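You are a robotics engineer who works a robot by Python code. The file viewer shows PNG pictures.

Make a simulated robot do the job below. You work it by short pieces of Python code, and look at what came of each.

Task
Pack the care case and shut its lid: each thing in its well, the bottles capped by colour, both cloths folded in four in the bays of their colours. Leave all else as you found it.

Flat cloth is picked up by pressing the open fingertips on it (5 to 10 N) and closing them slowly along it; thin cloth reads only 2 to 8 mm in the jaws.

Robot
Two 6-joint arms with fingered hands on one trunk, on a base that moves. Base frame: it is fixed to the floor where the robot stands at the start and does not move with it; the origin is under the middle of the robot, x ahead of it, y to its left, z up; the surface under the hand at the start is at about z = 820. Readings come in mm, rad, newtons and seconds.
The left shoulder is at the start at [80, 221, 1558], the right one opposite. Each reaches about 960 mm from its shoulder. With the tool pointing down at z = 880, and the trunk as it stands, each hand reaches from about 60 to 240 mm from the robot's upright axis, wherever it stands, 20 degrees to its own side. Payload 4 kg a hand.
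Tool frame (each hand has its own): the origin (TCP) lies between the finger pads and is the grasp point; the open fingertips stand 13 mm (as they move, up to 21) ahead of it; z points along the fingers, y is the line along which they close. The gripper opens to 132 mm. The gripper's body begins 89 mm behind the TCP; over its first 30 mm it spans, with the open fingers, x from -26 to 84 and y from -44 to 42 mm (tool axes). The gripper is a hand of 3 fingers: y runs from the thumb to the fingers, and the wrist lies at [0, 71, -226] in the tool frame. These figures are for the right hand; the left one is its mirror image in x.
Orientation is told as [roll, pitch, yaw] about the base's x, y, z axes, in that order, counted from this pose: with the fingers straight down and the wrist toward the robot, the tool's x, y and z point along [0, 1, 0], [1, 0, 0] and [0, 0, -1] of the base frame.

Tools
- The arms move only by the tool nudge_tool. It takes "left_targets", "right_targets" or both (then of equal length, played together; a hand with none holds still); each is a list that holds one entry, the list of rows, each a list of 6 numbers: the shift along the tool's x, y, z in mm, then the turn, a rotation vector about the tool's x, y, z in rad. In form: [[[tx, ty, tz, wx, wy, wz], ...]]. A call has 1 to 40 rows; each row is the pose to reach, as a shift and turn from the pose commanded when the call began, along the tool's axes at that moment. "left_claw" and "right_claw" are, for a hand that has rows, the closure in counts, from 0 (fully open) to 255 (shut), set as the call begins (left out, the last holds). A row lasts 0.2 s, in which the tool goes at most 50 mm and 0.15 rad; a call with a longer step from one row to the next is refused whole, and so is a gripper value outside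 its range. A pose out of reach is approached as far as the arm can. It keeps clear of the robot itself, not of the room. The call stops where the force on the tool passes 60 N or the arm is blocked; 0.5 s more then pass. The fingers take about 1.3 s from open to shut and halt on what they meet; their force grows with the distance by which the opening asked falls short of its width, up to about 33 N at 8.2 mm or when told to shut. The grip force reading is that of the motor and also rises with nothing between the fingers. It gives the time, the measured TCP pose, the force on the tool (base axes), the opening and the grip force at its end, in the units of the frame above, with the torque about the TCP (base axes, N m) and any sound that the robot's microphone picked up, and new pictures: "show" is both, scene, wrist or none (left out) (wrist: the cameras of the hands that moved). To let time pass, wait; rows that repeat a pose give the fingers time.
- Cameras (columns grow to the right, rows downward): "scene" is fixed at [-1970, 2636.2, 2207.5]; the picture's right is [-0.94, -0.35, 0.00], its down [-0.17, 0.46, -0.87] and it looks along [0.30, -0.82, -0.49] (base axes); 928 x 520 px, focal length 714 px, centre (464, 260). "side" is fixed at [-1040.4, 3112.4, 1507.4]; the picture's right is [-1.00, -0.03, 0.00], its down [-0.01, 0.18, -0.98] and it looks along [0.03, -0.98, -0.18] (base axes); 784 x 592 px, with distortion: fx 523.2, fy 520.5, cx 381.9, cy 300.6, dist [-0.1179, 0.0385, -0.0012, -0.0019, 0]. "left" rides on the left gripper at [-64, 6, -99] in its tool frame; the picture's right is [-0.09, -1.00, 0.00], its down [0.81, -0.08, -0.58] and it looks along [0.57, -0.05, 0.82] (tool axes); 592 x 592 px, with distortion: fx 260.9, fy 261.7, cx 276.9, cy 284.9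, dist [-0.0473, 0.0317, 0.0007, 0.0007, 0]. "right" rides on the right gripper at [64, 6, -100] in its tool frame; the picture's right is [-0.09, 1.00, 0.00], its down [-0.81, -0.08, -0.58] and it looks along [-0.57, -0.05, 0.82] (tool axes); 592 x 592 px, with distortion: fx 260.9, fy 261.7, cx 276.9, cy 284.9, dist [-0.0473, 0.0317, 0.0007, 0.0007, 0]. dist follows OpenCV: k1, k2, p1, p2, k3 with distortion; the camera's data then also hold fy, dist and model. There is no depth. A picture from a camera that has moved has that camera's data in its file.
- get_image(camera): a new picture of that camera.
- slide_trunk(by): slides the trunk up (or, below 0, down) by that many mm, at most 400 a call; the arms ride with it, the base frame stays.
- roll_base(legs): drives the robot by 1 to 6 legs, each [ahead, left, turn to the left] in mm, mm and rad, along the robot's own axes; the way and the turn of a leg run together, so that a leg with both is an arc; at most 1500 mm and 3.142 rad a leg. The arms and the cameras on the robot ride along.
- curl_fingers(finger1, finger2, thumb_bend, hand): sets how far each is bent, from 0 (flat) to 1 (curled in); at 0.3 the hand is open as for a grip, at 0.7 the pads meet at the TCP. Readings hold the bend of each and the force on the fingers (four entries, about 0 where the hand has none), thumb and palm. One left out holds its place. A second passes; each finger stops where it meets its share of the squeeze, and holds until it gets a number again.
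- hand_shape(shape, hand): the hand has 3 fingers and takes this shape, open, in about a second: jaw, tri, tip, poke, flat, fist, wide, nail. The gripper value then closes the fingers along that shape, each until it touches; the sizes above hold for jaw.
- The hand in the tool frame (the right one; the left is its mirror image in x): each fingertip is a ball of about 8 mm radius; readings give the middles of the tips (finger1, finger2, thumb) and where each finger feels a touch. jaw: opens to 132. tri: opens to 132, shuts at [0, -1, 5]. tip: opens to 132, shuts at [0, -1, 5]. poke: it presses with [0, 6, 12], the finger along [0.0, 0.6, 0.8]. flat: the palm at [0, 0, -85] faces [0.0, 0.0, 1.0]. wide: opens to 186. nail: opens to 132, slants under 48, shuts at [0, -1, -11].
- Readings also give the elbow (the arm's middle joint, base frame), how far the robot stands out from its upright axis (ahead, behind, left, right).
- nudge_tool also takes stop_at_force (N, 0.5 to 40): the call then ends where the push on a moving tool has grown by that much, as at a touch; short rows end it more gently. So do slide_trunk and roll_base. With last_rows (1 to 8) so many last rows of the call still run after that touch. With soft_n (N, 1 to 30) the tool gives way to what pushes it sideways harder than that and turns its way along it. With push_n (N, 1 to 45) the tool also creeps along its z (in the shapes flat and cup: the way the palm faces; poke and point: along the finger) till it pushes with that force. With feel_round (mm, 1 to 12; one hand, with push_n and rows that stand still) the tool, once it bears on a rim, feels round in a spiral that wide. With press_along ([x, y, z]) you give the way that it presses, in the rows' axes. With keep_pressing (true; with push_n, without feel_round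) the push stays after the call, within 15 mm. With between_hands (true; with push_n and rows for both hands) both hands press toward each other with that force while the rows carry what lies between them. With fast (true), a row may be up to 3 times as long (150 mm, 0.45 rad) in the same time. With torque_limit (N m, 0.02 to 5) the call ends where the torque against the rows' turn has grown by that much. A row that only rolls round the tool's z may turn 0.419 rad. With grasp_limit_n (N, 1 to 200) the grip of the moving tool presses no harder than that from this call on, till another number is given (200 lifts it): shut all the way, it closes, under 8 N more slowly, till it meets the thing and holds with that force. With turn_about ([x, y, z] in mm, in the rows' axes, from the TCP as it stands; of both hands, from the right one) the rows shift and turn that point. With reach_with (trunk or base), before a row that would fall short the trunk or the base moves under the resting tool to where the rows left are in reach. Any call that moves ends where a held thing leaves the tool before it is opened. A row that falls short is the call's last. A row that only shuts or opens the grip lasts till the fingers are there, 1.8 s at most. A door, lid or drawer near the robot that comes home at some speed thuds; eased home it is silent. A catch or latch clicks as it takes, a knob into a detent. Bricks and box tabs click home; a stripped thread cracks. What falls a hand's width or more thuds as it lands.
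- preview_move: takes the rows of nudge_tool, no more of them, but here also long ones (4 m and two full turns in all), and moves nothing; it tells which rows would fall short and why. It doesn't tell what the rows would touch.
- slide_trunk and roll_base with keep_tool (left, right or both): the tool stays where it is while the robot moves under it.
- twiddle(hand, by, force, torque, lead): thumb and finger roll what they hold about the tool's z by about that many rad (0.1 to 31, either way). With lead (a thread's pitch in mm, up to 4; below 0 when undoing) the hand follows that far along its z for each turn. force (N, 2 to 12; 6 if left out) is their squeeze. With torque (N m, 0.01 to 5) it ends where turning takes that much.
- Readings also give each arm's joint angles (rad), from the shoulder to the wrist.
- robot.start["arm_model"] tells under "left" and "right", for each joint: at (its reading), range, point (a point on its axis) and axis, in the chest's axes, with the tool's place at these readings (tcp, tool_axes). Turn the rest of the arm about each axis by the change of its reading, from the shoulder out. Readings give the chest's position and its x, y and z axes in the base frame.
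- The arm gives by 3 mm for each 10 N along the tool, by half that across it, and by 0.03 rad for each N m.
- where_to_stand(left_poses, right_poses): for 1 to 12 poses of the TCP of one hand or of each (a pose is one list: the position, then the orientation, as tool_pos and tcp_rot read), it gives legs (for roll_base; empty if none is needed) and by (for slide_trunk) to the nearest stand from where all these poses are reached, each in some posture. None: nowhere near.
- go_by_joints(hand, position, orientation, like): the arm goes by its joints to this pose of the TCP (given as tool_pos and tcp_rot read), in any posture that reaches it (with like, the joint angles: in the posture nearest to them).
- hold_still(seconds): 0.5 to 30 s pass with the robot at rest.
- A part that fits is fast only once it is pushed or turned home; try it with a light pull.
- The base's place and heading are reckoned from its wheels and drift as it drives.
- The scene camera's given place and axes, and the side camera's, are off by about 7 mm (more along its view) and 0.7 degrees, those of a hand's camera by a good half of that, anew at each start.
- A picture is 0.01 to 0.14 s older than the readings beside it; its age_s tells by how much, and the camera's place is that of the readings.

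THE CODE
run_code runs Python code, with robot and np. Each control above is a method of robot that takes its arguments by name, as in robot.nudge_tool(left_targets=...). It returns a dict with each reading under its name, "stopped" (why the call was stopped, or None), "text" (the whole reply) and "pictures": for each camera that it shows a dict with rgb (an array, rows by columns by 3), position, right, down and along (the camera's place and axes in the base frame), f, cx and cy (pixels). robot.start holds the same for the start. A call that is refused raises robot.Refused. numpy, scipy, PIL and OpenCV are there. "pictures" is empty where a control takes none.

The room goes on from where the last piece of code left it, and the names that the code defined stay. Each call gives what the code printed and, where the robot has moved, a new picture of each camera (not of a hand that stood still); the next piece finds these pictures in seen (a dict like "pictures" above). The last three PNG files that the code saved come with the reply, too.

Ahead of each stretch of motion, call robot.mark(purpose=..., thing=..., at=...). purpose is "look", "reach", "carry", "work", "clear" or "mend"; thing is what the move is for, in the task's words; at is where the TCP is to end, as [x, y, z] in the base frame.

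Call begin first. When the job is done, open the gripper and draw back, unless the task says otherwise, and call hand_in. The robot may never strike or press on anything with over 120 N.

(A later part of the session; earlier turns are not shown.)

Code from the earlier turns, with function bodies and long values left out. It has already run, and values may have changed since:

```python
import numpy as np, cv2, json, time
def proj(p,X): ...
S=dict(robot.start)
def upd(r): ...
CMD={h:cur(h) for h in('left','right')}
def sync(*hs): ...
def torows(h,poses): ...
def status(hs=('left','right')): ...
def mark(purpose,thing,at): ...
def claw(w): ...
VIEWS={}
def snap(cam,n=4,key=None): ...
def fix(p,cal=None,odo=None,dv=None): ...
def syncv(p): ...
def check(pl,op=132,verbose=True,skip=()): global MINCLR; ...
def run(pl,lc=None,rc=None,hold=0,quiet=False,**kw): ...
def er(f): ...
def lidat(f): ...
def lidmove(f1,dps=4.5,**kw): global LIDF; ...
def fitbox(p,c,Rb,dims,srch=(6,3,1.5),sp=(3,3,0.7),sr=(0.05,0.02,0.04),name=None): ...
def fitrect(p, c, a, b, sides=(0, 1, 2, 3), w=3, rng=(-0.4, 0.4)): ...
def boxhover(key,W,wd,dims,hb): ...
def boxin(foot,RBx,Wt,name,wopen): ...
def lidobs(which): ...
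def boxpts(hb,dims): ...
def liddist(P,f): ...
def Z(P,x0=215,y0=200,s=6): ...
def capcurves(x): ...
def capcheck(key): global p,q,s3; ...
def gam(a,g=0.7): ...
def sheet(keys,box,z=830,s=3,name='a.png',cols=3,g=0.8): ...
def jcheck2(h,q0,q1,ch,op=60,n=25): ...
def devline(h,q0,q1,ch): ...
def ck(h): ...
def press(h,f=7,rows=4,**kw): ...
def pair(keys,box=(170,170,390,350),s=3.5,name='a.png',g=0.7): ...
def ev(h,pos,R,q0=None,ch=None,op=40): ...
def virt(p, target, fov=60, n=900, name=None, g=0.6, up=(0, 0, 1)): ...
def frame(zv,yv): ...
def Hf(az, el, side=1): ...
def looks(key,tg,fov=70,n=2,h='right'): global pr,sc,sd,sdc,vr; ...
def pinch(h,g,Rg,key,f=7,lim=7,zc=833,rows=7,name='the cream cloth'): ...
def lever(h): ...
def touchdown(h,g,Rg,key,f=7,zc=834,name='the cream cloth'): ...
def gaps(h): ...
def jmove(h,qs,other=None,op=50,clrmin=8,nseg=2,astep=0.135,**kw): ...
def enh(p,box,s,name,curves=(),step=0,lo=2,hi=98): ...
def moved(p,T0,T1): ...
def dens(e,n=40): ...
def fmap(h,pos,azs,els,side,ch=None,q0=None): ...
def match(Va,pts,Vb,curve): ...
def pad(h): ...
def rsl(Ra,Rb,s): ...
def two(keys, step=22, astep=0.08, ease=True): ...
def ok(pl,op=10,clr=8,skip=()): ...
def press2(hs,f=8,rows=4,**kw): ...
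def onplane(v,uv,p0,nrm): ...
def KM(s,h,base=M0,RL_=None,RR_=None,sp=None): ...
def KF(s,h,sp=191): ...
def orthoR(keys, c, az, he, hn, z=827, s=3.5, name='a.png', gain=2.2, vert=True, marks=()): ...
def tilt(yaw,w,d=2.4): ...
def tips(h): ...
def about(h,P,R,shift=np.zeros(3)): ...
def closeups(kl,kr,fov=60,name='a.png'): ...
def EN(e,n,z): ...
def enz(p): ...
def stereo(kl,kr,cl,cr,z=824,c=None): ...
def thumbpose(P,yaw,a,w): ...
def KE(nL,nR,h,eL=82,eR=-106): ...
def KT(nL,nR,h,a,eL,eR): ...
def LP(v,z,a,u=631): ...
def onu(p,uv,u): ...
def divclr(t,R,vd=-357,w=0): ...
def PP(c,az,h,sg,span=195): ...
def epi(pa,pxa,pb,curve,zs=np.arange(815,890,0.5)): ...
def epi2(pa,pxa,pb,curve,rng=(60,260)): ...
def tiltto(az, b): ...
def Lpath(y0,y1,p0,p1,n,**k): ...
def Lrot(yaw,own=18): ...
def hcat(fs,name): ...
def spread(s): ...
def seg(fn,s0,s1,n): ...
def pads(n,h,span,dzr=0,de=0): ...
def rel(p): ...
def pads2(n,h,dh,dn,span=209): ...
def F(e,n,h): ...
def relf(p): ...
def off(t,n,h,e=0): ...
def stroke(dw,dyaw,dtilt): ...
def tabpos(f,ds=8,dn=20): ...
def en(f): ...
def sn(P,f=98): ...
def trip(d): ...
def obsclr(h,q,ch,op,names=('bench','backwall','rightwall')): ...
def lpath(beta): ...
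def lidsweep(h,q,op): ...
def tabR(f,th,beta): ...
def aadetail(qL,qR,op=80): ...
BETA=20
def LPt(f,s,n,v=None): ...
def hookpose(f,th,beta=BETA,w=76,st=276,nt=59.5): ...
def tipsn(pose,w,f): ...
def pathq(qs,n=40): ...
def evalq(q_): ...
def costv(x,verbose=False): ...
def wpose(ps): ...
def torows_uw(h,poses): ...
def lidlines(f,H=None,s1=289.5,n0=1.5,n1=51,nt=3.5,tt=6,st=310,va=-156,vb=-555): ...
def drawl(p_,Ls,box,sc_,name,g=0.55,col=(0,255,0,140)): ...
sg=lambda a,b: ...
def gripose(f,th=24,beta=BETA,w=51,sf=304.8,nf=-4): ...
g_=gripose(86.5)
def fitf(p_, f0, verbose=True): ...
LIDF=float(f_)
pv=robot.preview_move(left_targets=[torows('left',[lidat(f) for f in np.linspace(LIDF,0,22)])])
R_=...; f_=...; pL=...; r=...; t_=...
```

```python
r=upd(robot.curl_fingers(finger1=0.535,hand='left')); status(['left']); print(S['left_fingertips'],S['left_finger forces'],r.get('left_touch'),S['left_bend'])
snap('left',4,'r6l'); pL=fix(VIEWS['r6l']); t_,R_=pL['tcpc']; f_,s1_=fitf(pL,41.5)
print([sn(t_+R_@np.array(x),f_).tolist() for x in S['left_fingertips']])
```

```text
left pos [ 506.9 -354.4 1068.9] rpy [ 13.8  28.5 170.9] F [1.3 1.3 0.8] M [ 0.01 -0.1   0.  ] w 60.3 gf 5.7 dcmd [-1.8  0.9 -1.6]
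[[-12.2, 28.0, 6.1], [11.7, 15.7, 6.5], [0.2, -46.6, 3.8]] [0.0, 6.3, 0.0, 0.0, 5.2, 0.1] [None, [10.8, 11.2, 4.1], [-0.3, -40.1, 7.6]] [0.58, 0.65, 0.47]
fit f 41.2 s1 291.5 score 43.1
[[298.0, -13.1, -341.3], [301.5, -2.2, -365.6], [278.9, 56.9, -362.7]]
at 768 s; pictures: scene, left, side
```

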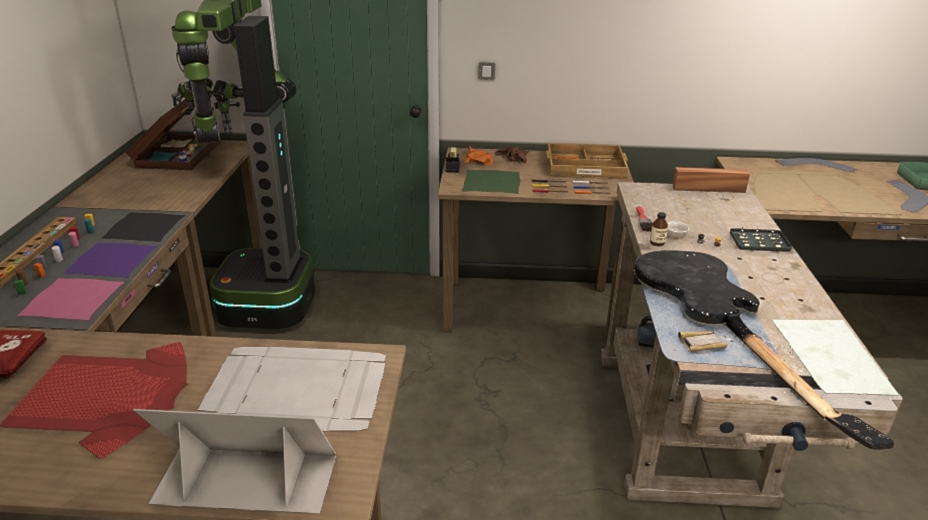

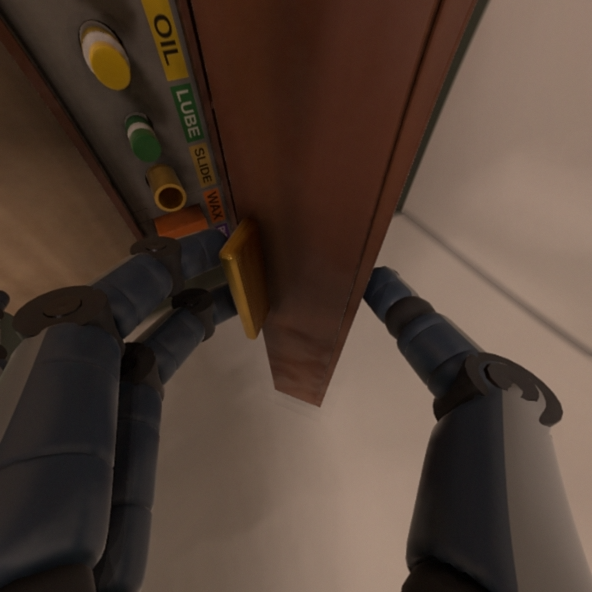

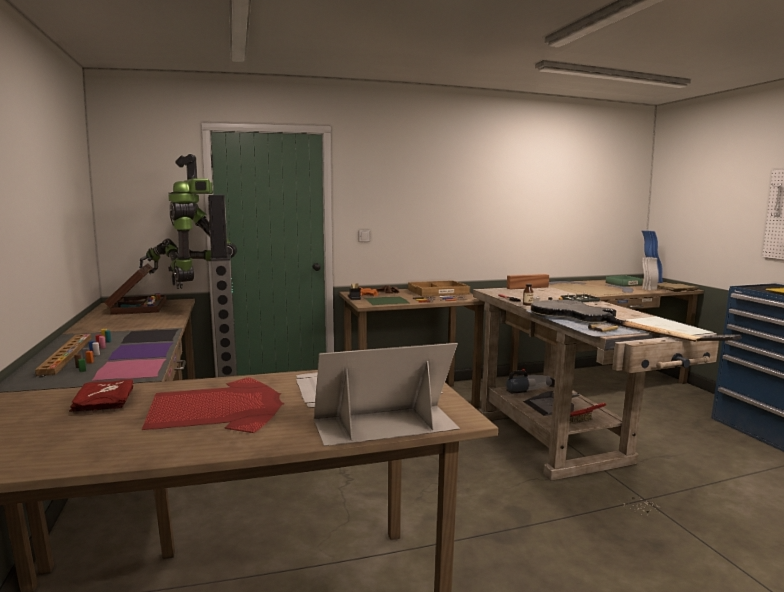

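```python
syncv(VIEWS['r6l']); LIDREF=(CMD['left'][0].copy(),CMD['left'][1].copy(),float(f_)); LIDF=float(f_)
r=lidmove(6,dps=4.2)
print(S['left_fingertips'],r.get('left_touch'),S['left_bend'])
snap('left',4,'r7l'); snap('right',4,'r7r'); pL=fix(VIEWS['r7l']); t_,R_=pL['tcpc']; f_,s1_=fitf(pL,6)
print([sn(t_+R_@np.array(x),f_).tolist() for x in S['left_fingertips']])
caseL=[sg([431,-156,862],[431,-556,862]),sg([431,-156,818.1],[431,-556,818.1]),sg([439,-156,862],[439,-556,862])]
_=drawl(pL,lidlines(f_,s1=s1_,n0=0.4,n1=50.3,nt=4,st=s1_+19)+caseL,(60,100,440,420),3,'a.png')
pR=fix(VIEWS['r7r']); _=drawl(pR,lidlines(f_,s1=s1_,n0=0.4,n1=50.3,nt=4,st=s1_+19)+caseL,(130,220,460,460),4,'b.png')
```

```text
left pos [ 426.7 -354.7  909.2] rpy [  2.1  63.  162.1] F [ 1.6  1.6 -0.1] M [ 0.01 -0.09  0.05] w 61.7 gf 6.2 dcmd [0.5 0.1 0.7]
radial -1.6 normal 0.1 v 1.6 [0.0, 6.6, 0.1, 0.0, 5.4, 0.1]
[[-11.6, 29.5, 5.4], [11.7, 15.7, 6.5], [-0.3, -45.9, 3.9]] [None, [11.3, 11.2, 3.6], [0.1, -40.2, 6.8]] [0.57, 0.65, 0.47]
fit f 5.9 s1 291.5 score 36.4
[[299.4, -13.8, -341.4], [301.6, -1.8, -365.6], [279.1, 56.7, -362.1]]
at 771 s; pictures: scene, left, side, a.png, b.png
```

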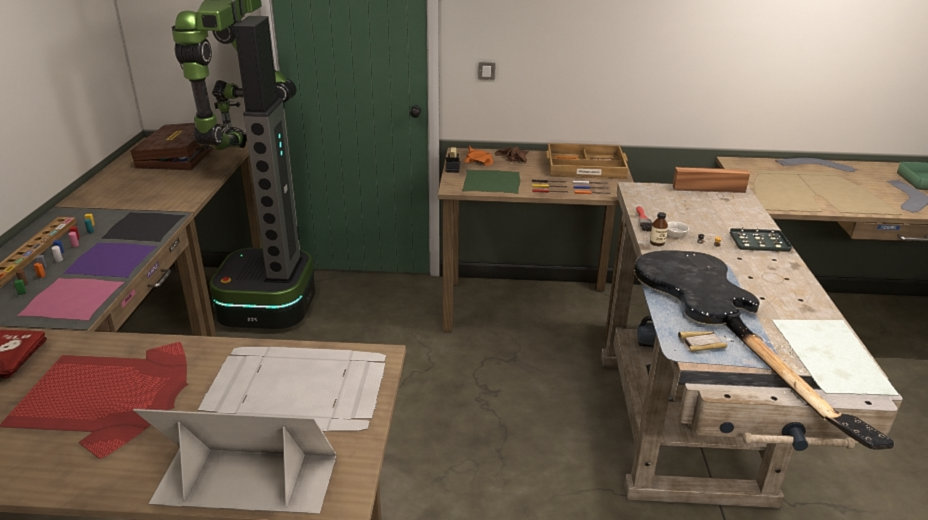

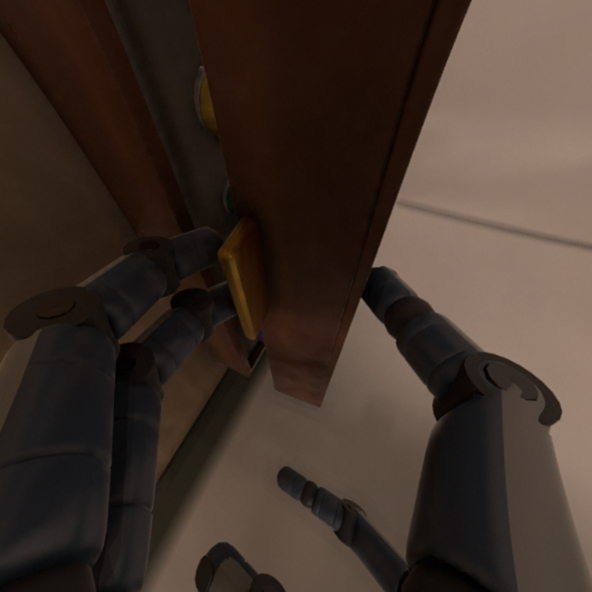

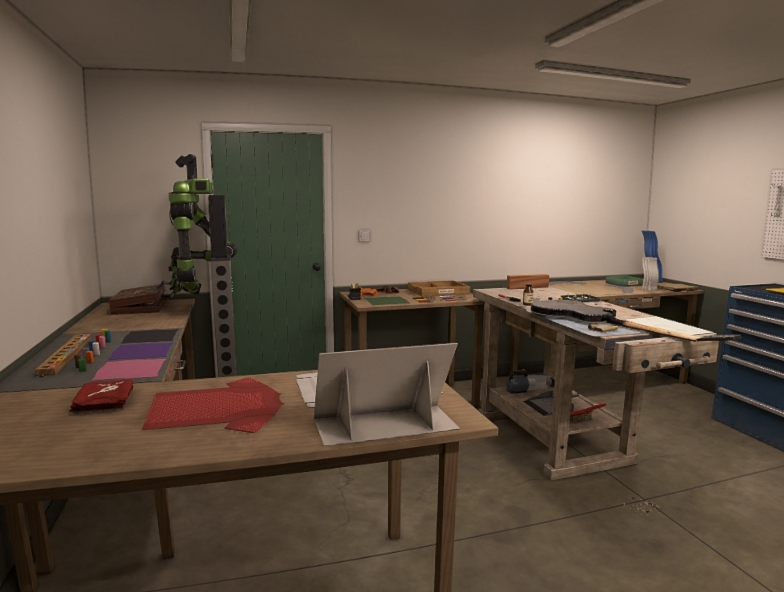

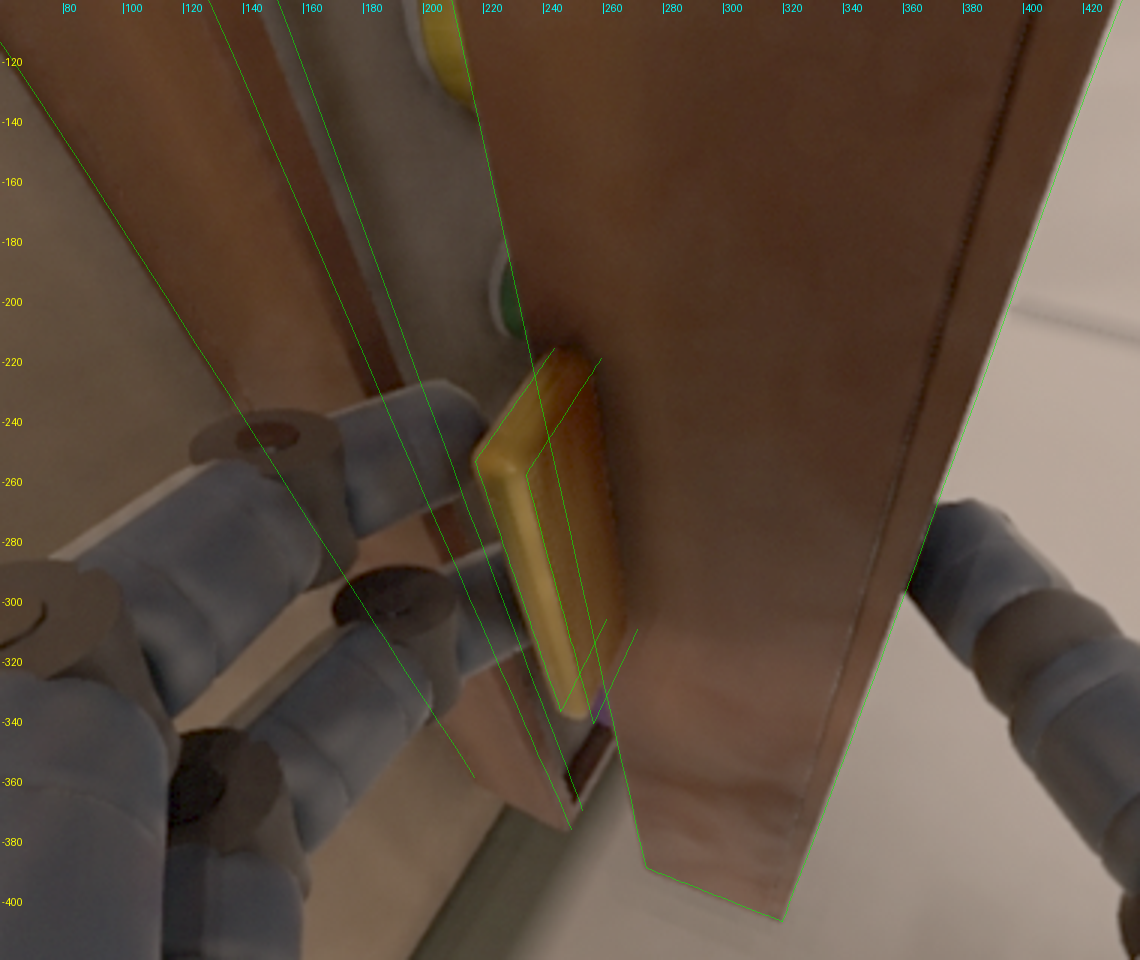

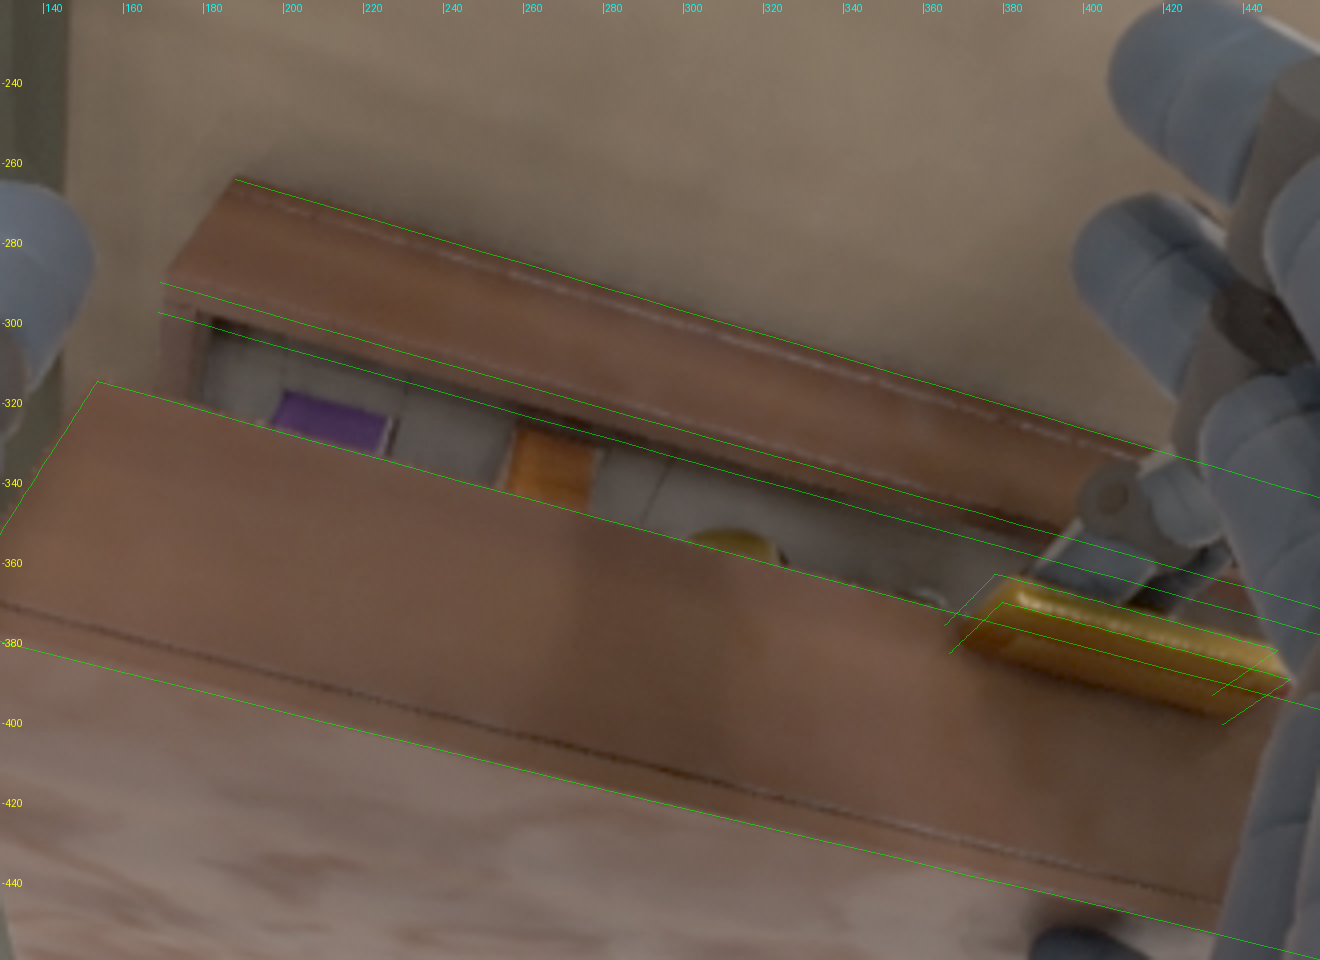

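```python
syncv(VIEWS['r7l']); LIDREF=(CMD['left'][0].copy(),CMD['left'][1].copy(),float(f_)); LIDF=float(f_)
pl={'left':[lidat(f) for f in (5,4,3,2.1,1.3,0.7,0.3,0,-0.25,-0.5,-0.7)]}
pv=robot.preview_move(left_targets=[torows('left',pl['left'])]); print(pv['text'].split('fingertips')[0])
if 'short' not in pv['text']:
    r=run(pl,stop_at_force=3); print(S['left_fingertips'],S['left_finger forces'],r.get('left_touch'),r.get('heard'))
    snap('left',4,'r8l'); snap('right',4,'r8r'); pL=fix(VIEWS['r8l']); t_,R_=pL['tcpc']; f_,s1_=fitf(pL,0.5)
    print([sn(t_+R_@np.array(x),f_).tolist() for x in S['left_fingertips']])
    _=drawl(pL,[],(60,60,440,420),3,'a.png')
    pR=fix(VIEWS['r8r']); _=drawl(pR,[],(130,220,460,460),4,'b.png')
```

```text
every row is in reach
left 
STOPPED: stopped in row 6 (left hand): the force on the tool changed by as much as was asked
left pos [ 423.7 -354.   892.9] rpy [ -1.1  66.7 159.4] F [ 0.8 -0.   0.6] M [ 0.09 -0.03  0.08] w 58.3 gf 6.7 dcmd [0. 0. 0.]
[[-12.7, 26.8, 3.9], [12.0, 17.1, 6.3], [0.2, -45.3, 4.6]] [3.0, 6.8, 0.0, 0.0, 4.4, 0.1] [[-15.9, 28.3, 10.9], [11.6, 12.6, 4.4], [-0.6, -39.5, 6.9]] None
fit f 2.5 s1 297.0 score 13.8
[[299.6, -8.1, -340.2], [302.6, -0.5, -365.6], [279.5, 58.6, -362.7]]
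at 773 s; pictures: scene, left, side, a.png, b.png
```

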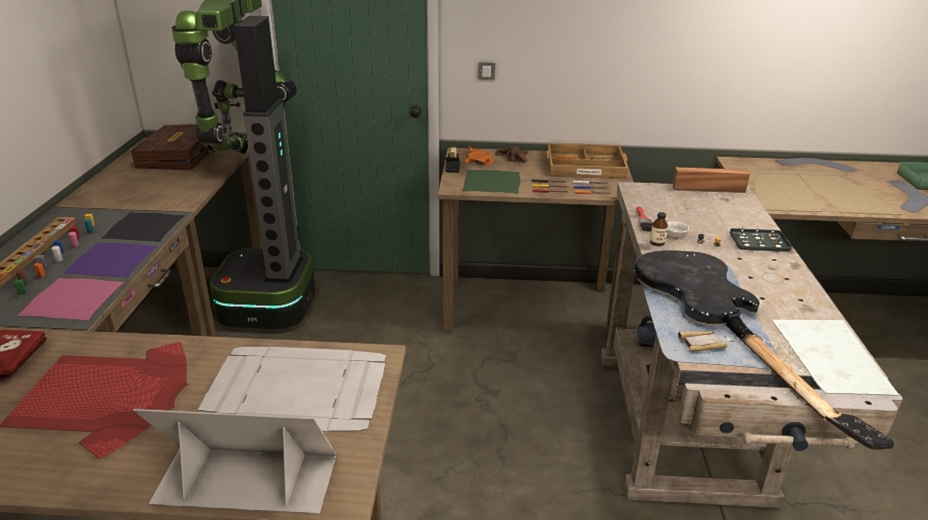

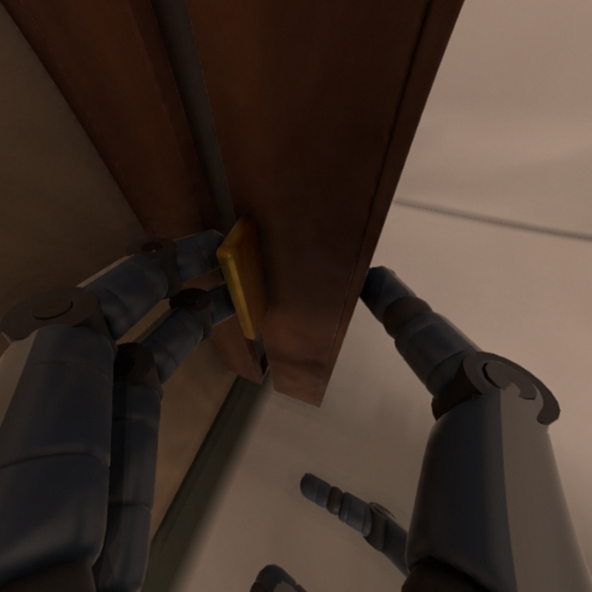

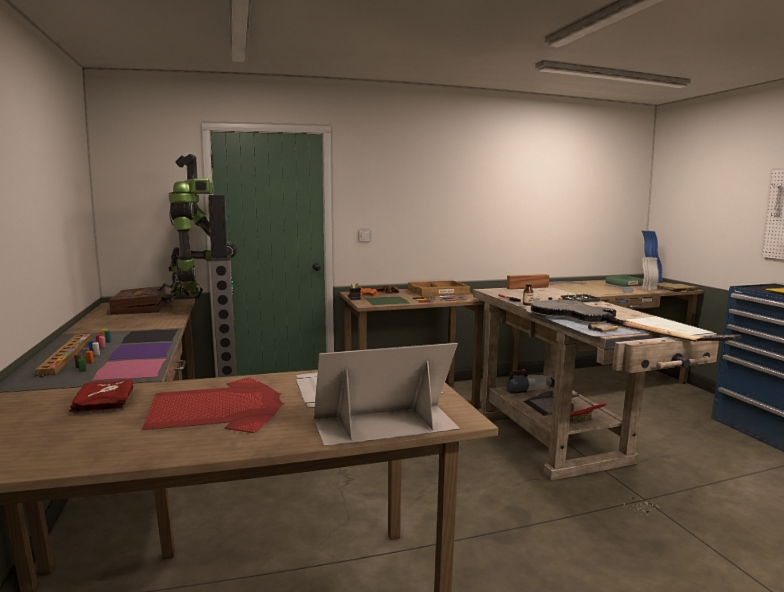

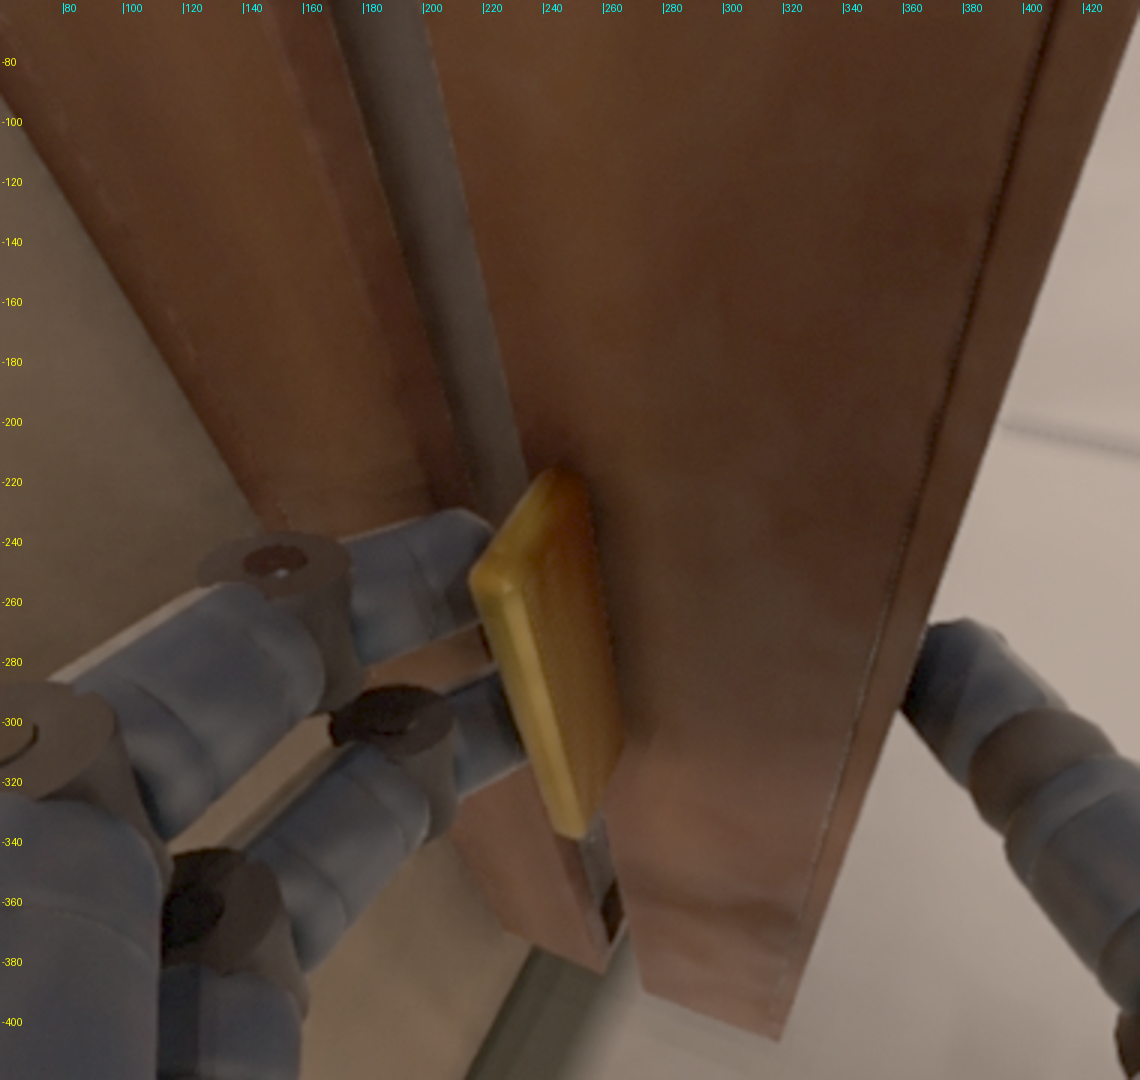

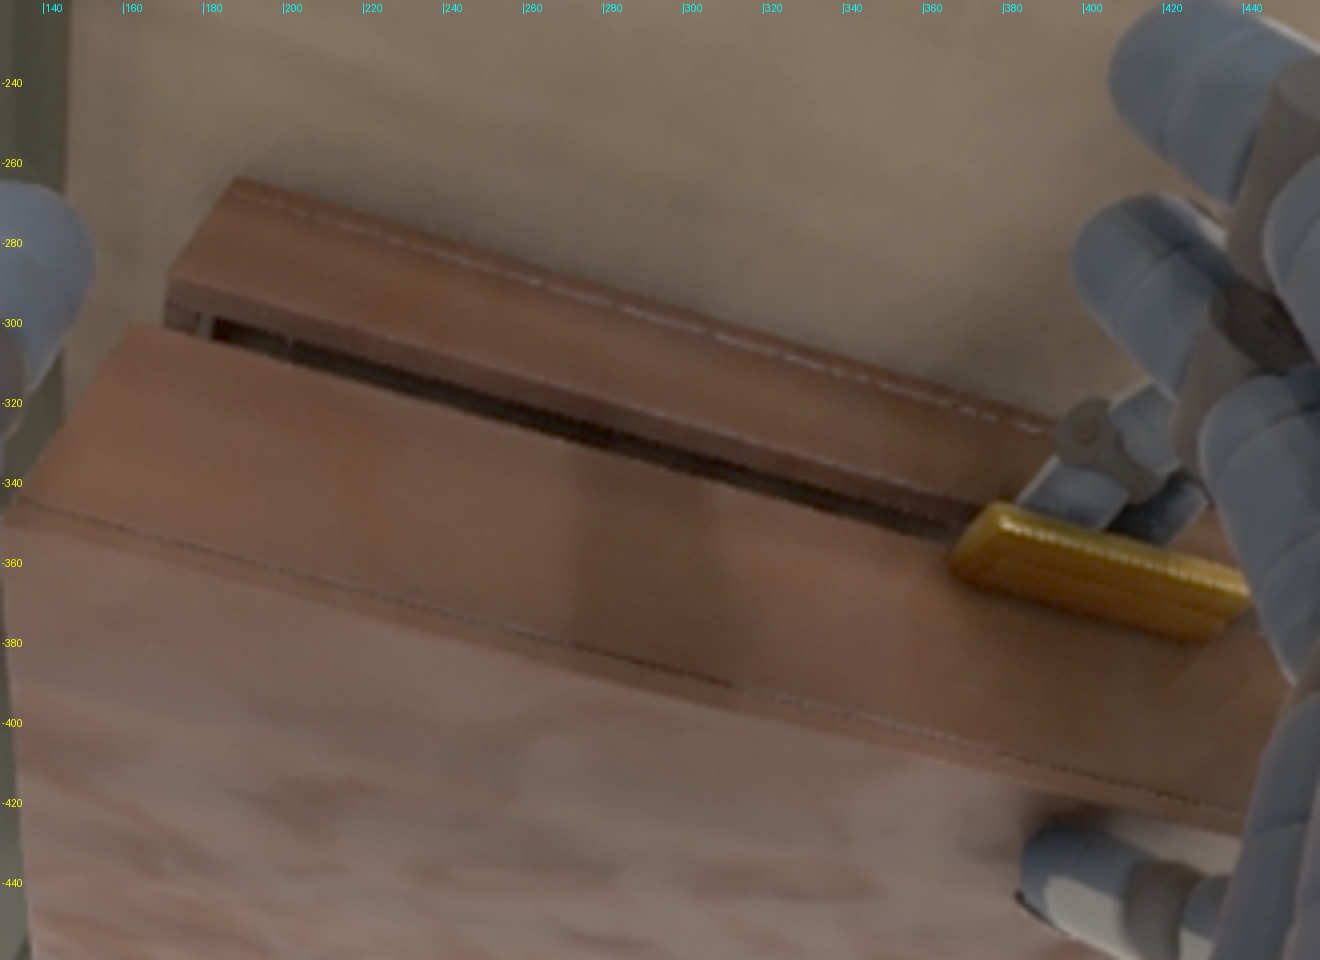

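```python
r=upd(robot.curl_fingers(thumb_bend=0.41,hand='left')); print(S['left_fingertips'],S['left_finger forces'],r.get('left_touch'),S['left_bend'])
snap('left',4,'r9l'); pL=fix(VIEWS['r9l']); t_,R_=pL['tcpc']; f_,s1_=fitf(pL,2.8)
print([sn(t_+R_@np.array(x),f_).tolist() for x in S['left_fingertips']]); status(['left'])
```

```text
[[-11.9, 28.4, 4.2], [11.9, 19.3, 7.0], [-0.3, -55.6, 5.1]] [3.6, 1.5, 0.1, 0.1, 0.1, 0.0] [[-16.1, 30.2, 11.7], [11.1, 13.4, 5.3], None] [0.58, 0.63, 0.4]
fit f 2.6 s1 292.0 score 32.6
[[300.5, -10.3, -340.8], [303.4, -3.2, -365.3], [276.9, 67.9, -363.5]]
left pos [ 423.7 -354.2  893.5] rpy [ -0.7  67.2 159.1] F [0.  0.1 2. ] M [ 0.04  0.02 -0.03] w 70.6 gf 2.7 dcmd [ 0.  -0.2  0.6]
at 774 s; pictures: scene, left, side
```

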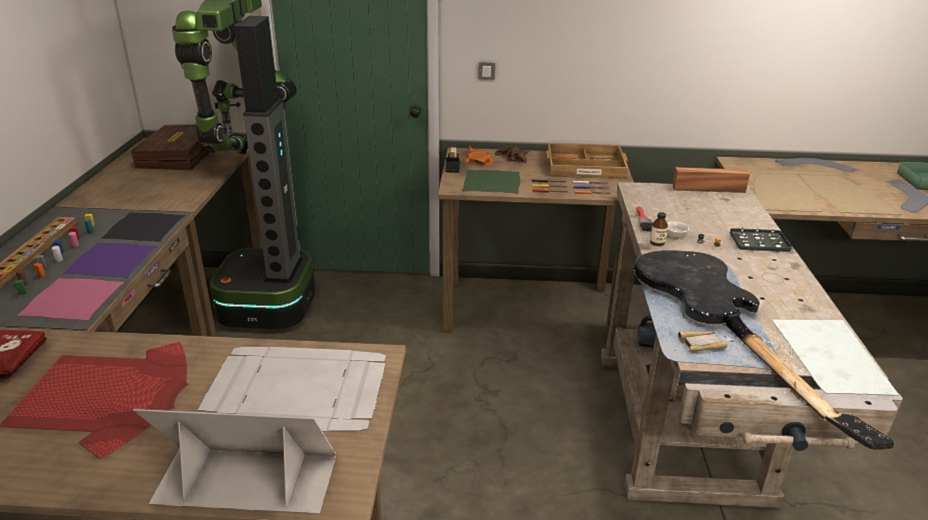

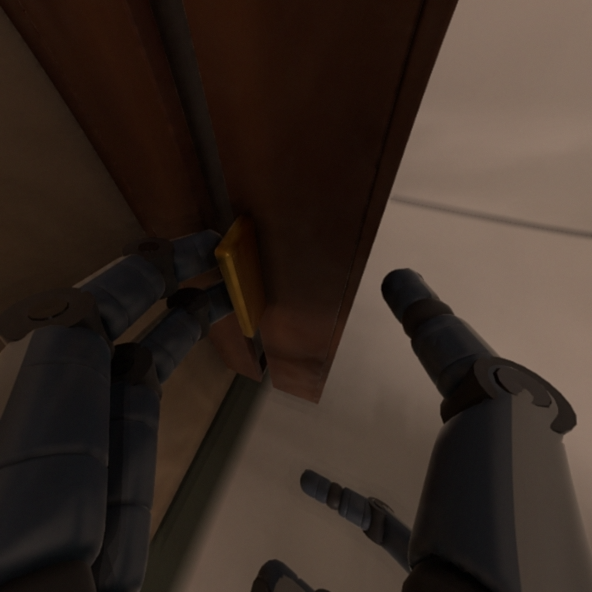

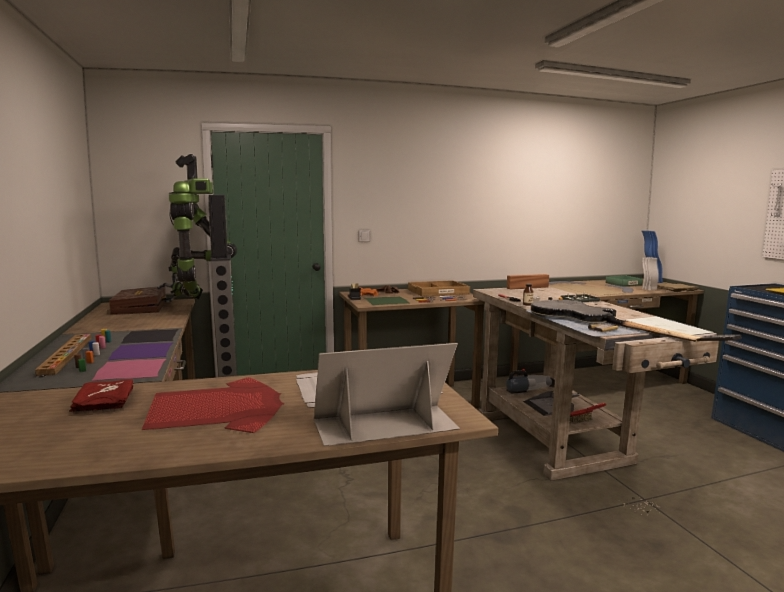

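```python
sync('left'); ta,Ra_=CMD['left']
pl={'left':[(ta+np.array(d,float),Ra_) for d in([-3,0,0.3],[-4,0,-1.5],[-4,0,-4.5],[-4,0,-7.5],[-4,0,-10],[-4,0,-12],[-4,0,-13.5],[-4,0,-15],[-4,0,-17])]}
pv=robot.preview_move(left_targets=[torows('left',pl['left'])]); print(pv['text'].split('fingertips')[0])
if 'short' not in pv['text']:
    r=run(pl,stop_at_force=7); print(S['left_fingertips'],S['left_finger forces'],r.get('left_touch'),r.get('heard'))
    snap('left',4,'s1l'); snap('right',4,'s1r'); pL=fix(VIEWS['s1l']); t_,R_=pL['tcpc']; f_,s1_=fitf(pL,0.5)
    print([sn(t_+R_@np.array(x),f_).tolist() for x in S['left_fingertips']])
    _=drawl(pL,[],(60,60,440,420),3,'a.png')
    pR=fix(VIEWS['s1r']); _=drawl(pR,[],(130,220,460,460),4,'b.png')
```

```text
every row is in reach
left 
STOPPED: stopped in row 4 (left hand): the held thing left the tool
left pos [ 421.  -355.   892.5] rpy [ -0.6  67.2 159.2] F [-0.1 -0.6 -3. ] M [0.02 0.04 0.02] w 76.1 gf 1.5 dcmd [0. 0. 0.]
[[-11.7, 35.2, 5.6], [12.2, 20.8, 7.7], [0.0, -55.1, 4.8]] [0.0, 2.4, 0.0, 0.0, 0.1, 0.0] [None, [10.7, 14.8, 4.9], None] None
fit f 1.9 s1 292.0 score 34.6
[[303.9, -15.4, -341.0], [305.5, -3.1, -366.1], [278.8, 69.0, -364.2]]
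at 775 s; pictures: scene, left, side, a.png, b.png
```

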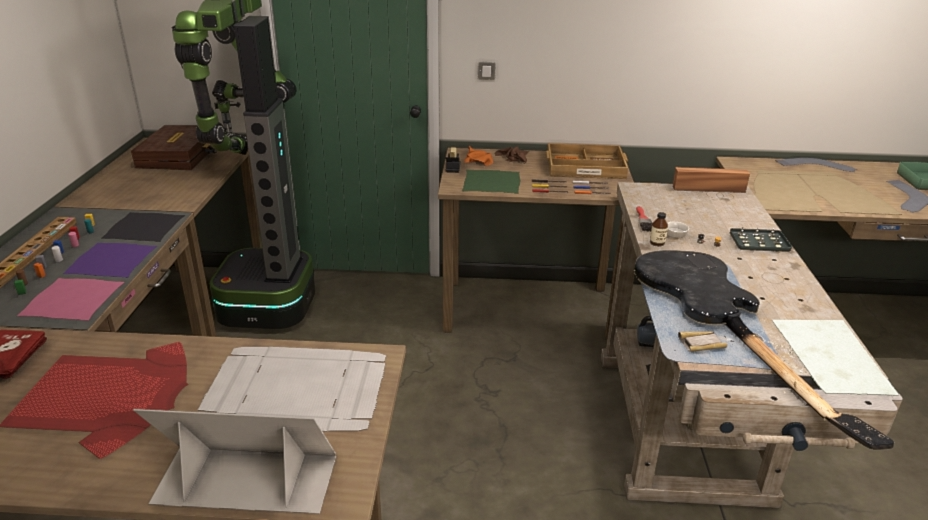

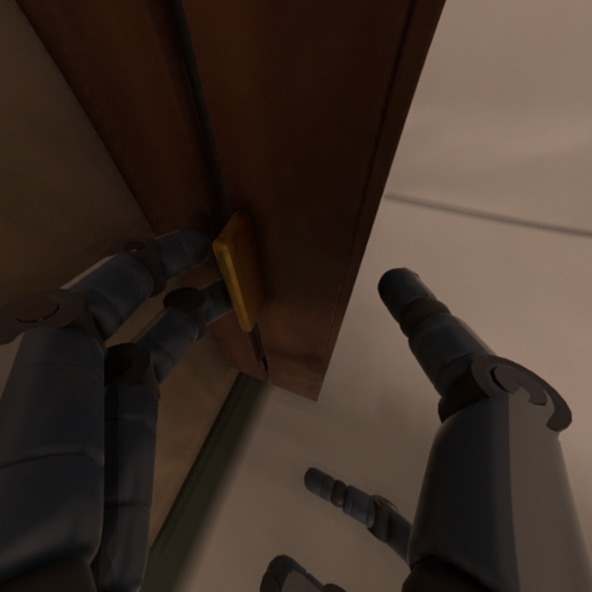

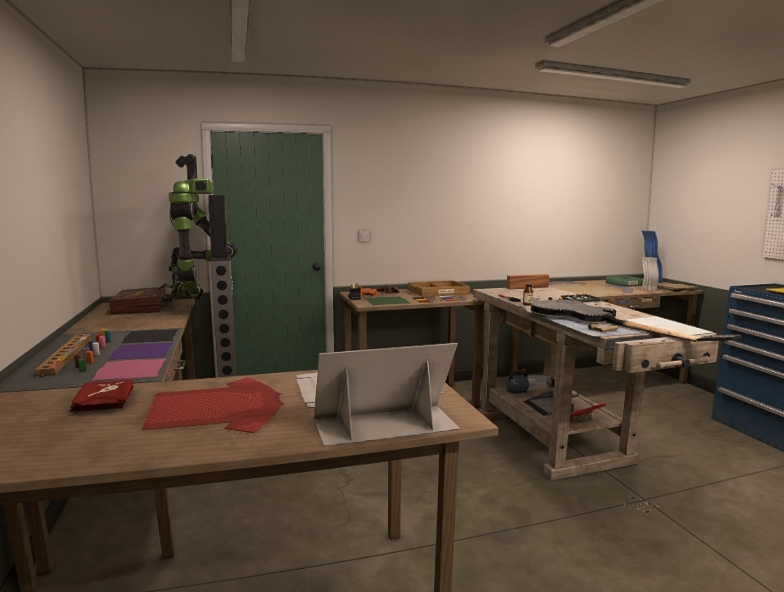

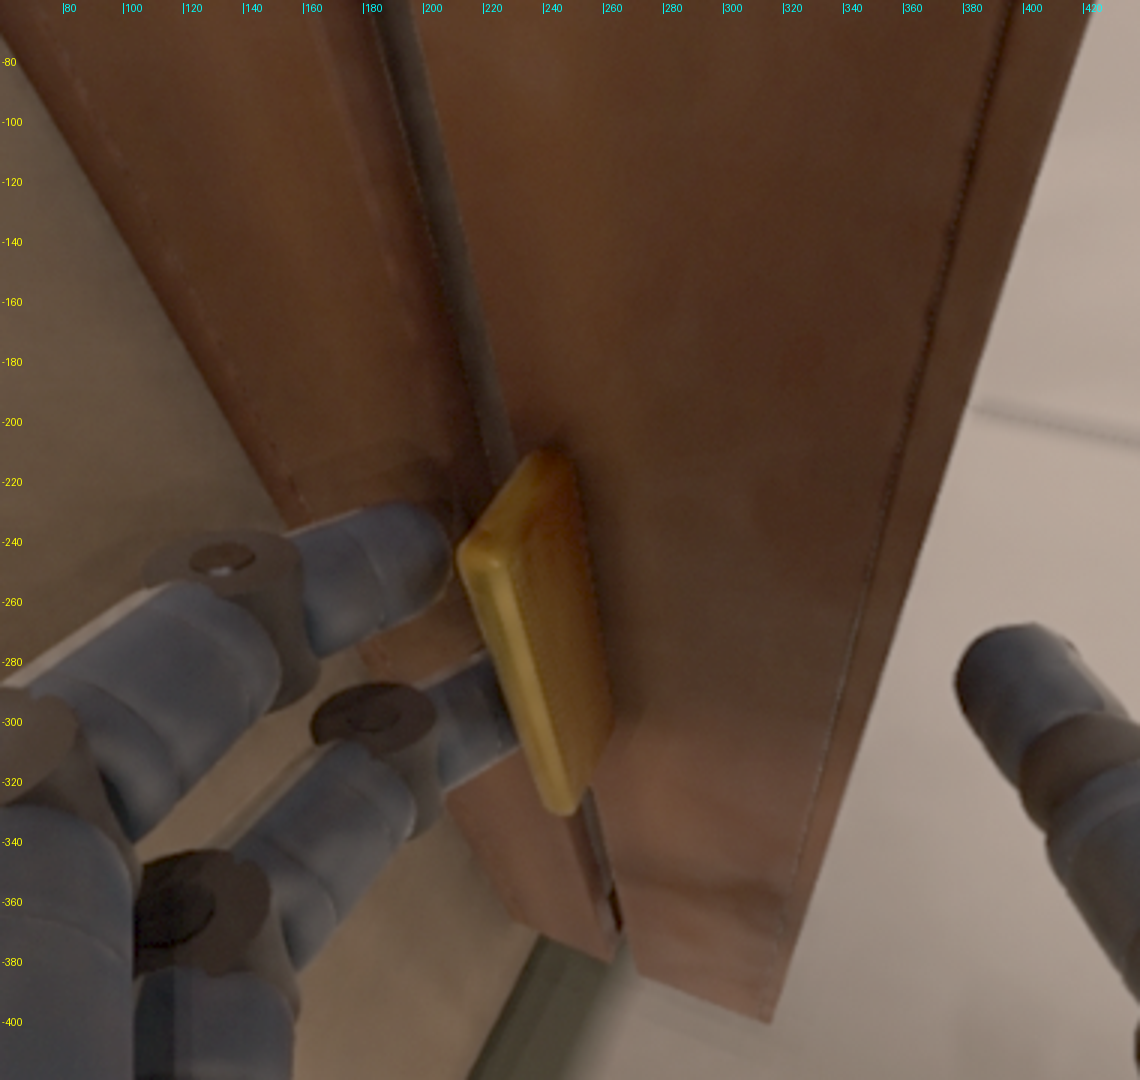

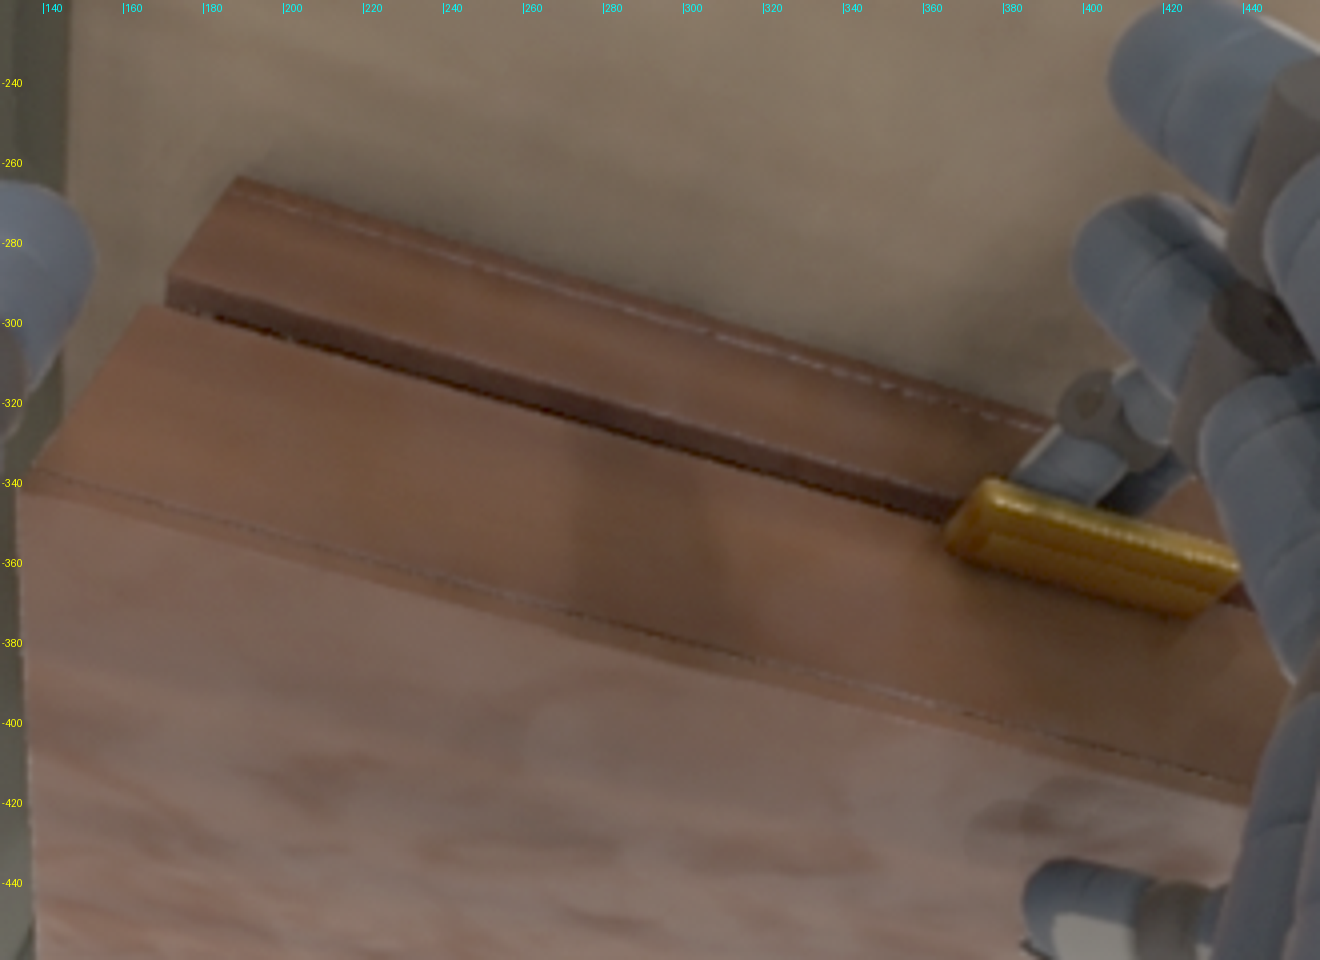

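```python
sync('left'); ta,Ra_=CMD['left']
pl={'left':[(ta+np.array(d,float),Ra_) for d in([0,0,-2.5],[0,0,-5.5],[0,0,-8],[0,0,-10],[0,0,-12],[0,0,-14],[0,0,-15.5])]}
pv=robot.preview_move(left_targets=[torows('left',pl['left'])]); print(pv['text'].split('fingertips')[0])
if 'short' not in pv['text']:
    r=run(pl,stop_at_force=8); print(S['left_fingertips'],S['left_finger forces'],r.get('left_touch'),r.get('heard'))
    snap('left',4,'s2l'); snap('right',4,'s2r'); pL=fix(VIEWS['s2l']); t_,R_=pL['tcpc']; f_,s1_=fitf(pL,0.5)
    print([sn(t_+R_@np.array(x),f_).tolist() for x in S['left_fingertips']])
    _=drawl(pL,[],(60,60,440,420),3,'a.png')
    pR=fix(VIEWS['s2r']); _=drawl(pR,[],(130,220,460,460),4,'b.png')
```

```text
every row is in reach
left 
left pos [ 421.4 -355.6  874.9] rpy [ -0.5  67.2 159.4] F [-0.5  0.1 -0.1] M [-0.01 -0.04  0.03] w 76.8 gf 0.1 dcmd [ 0.4 -0.7 -2.1]
[[-11.7, 35.2, 5.6], [11.5, 16.8, 6.9], [0.2, -56.5, 5.2]] [0.0, 0.0, 0.1, 0.0, 0.0, 0.0] None None
fit f -0.1 s1 291.5 score 31.9
[[303.7, -21.5, -342.2], [303.9, -5.1, -366.9], [274.7, 63.1, -365.8]]
at 777 s; pictures: scene, left, side, a.png, b.png
```

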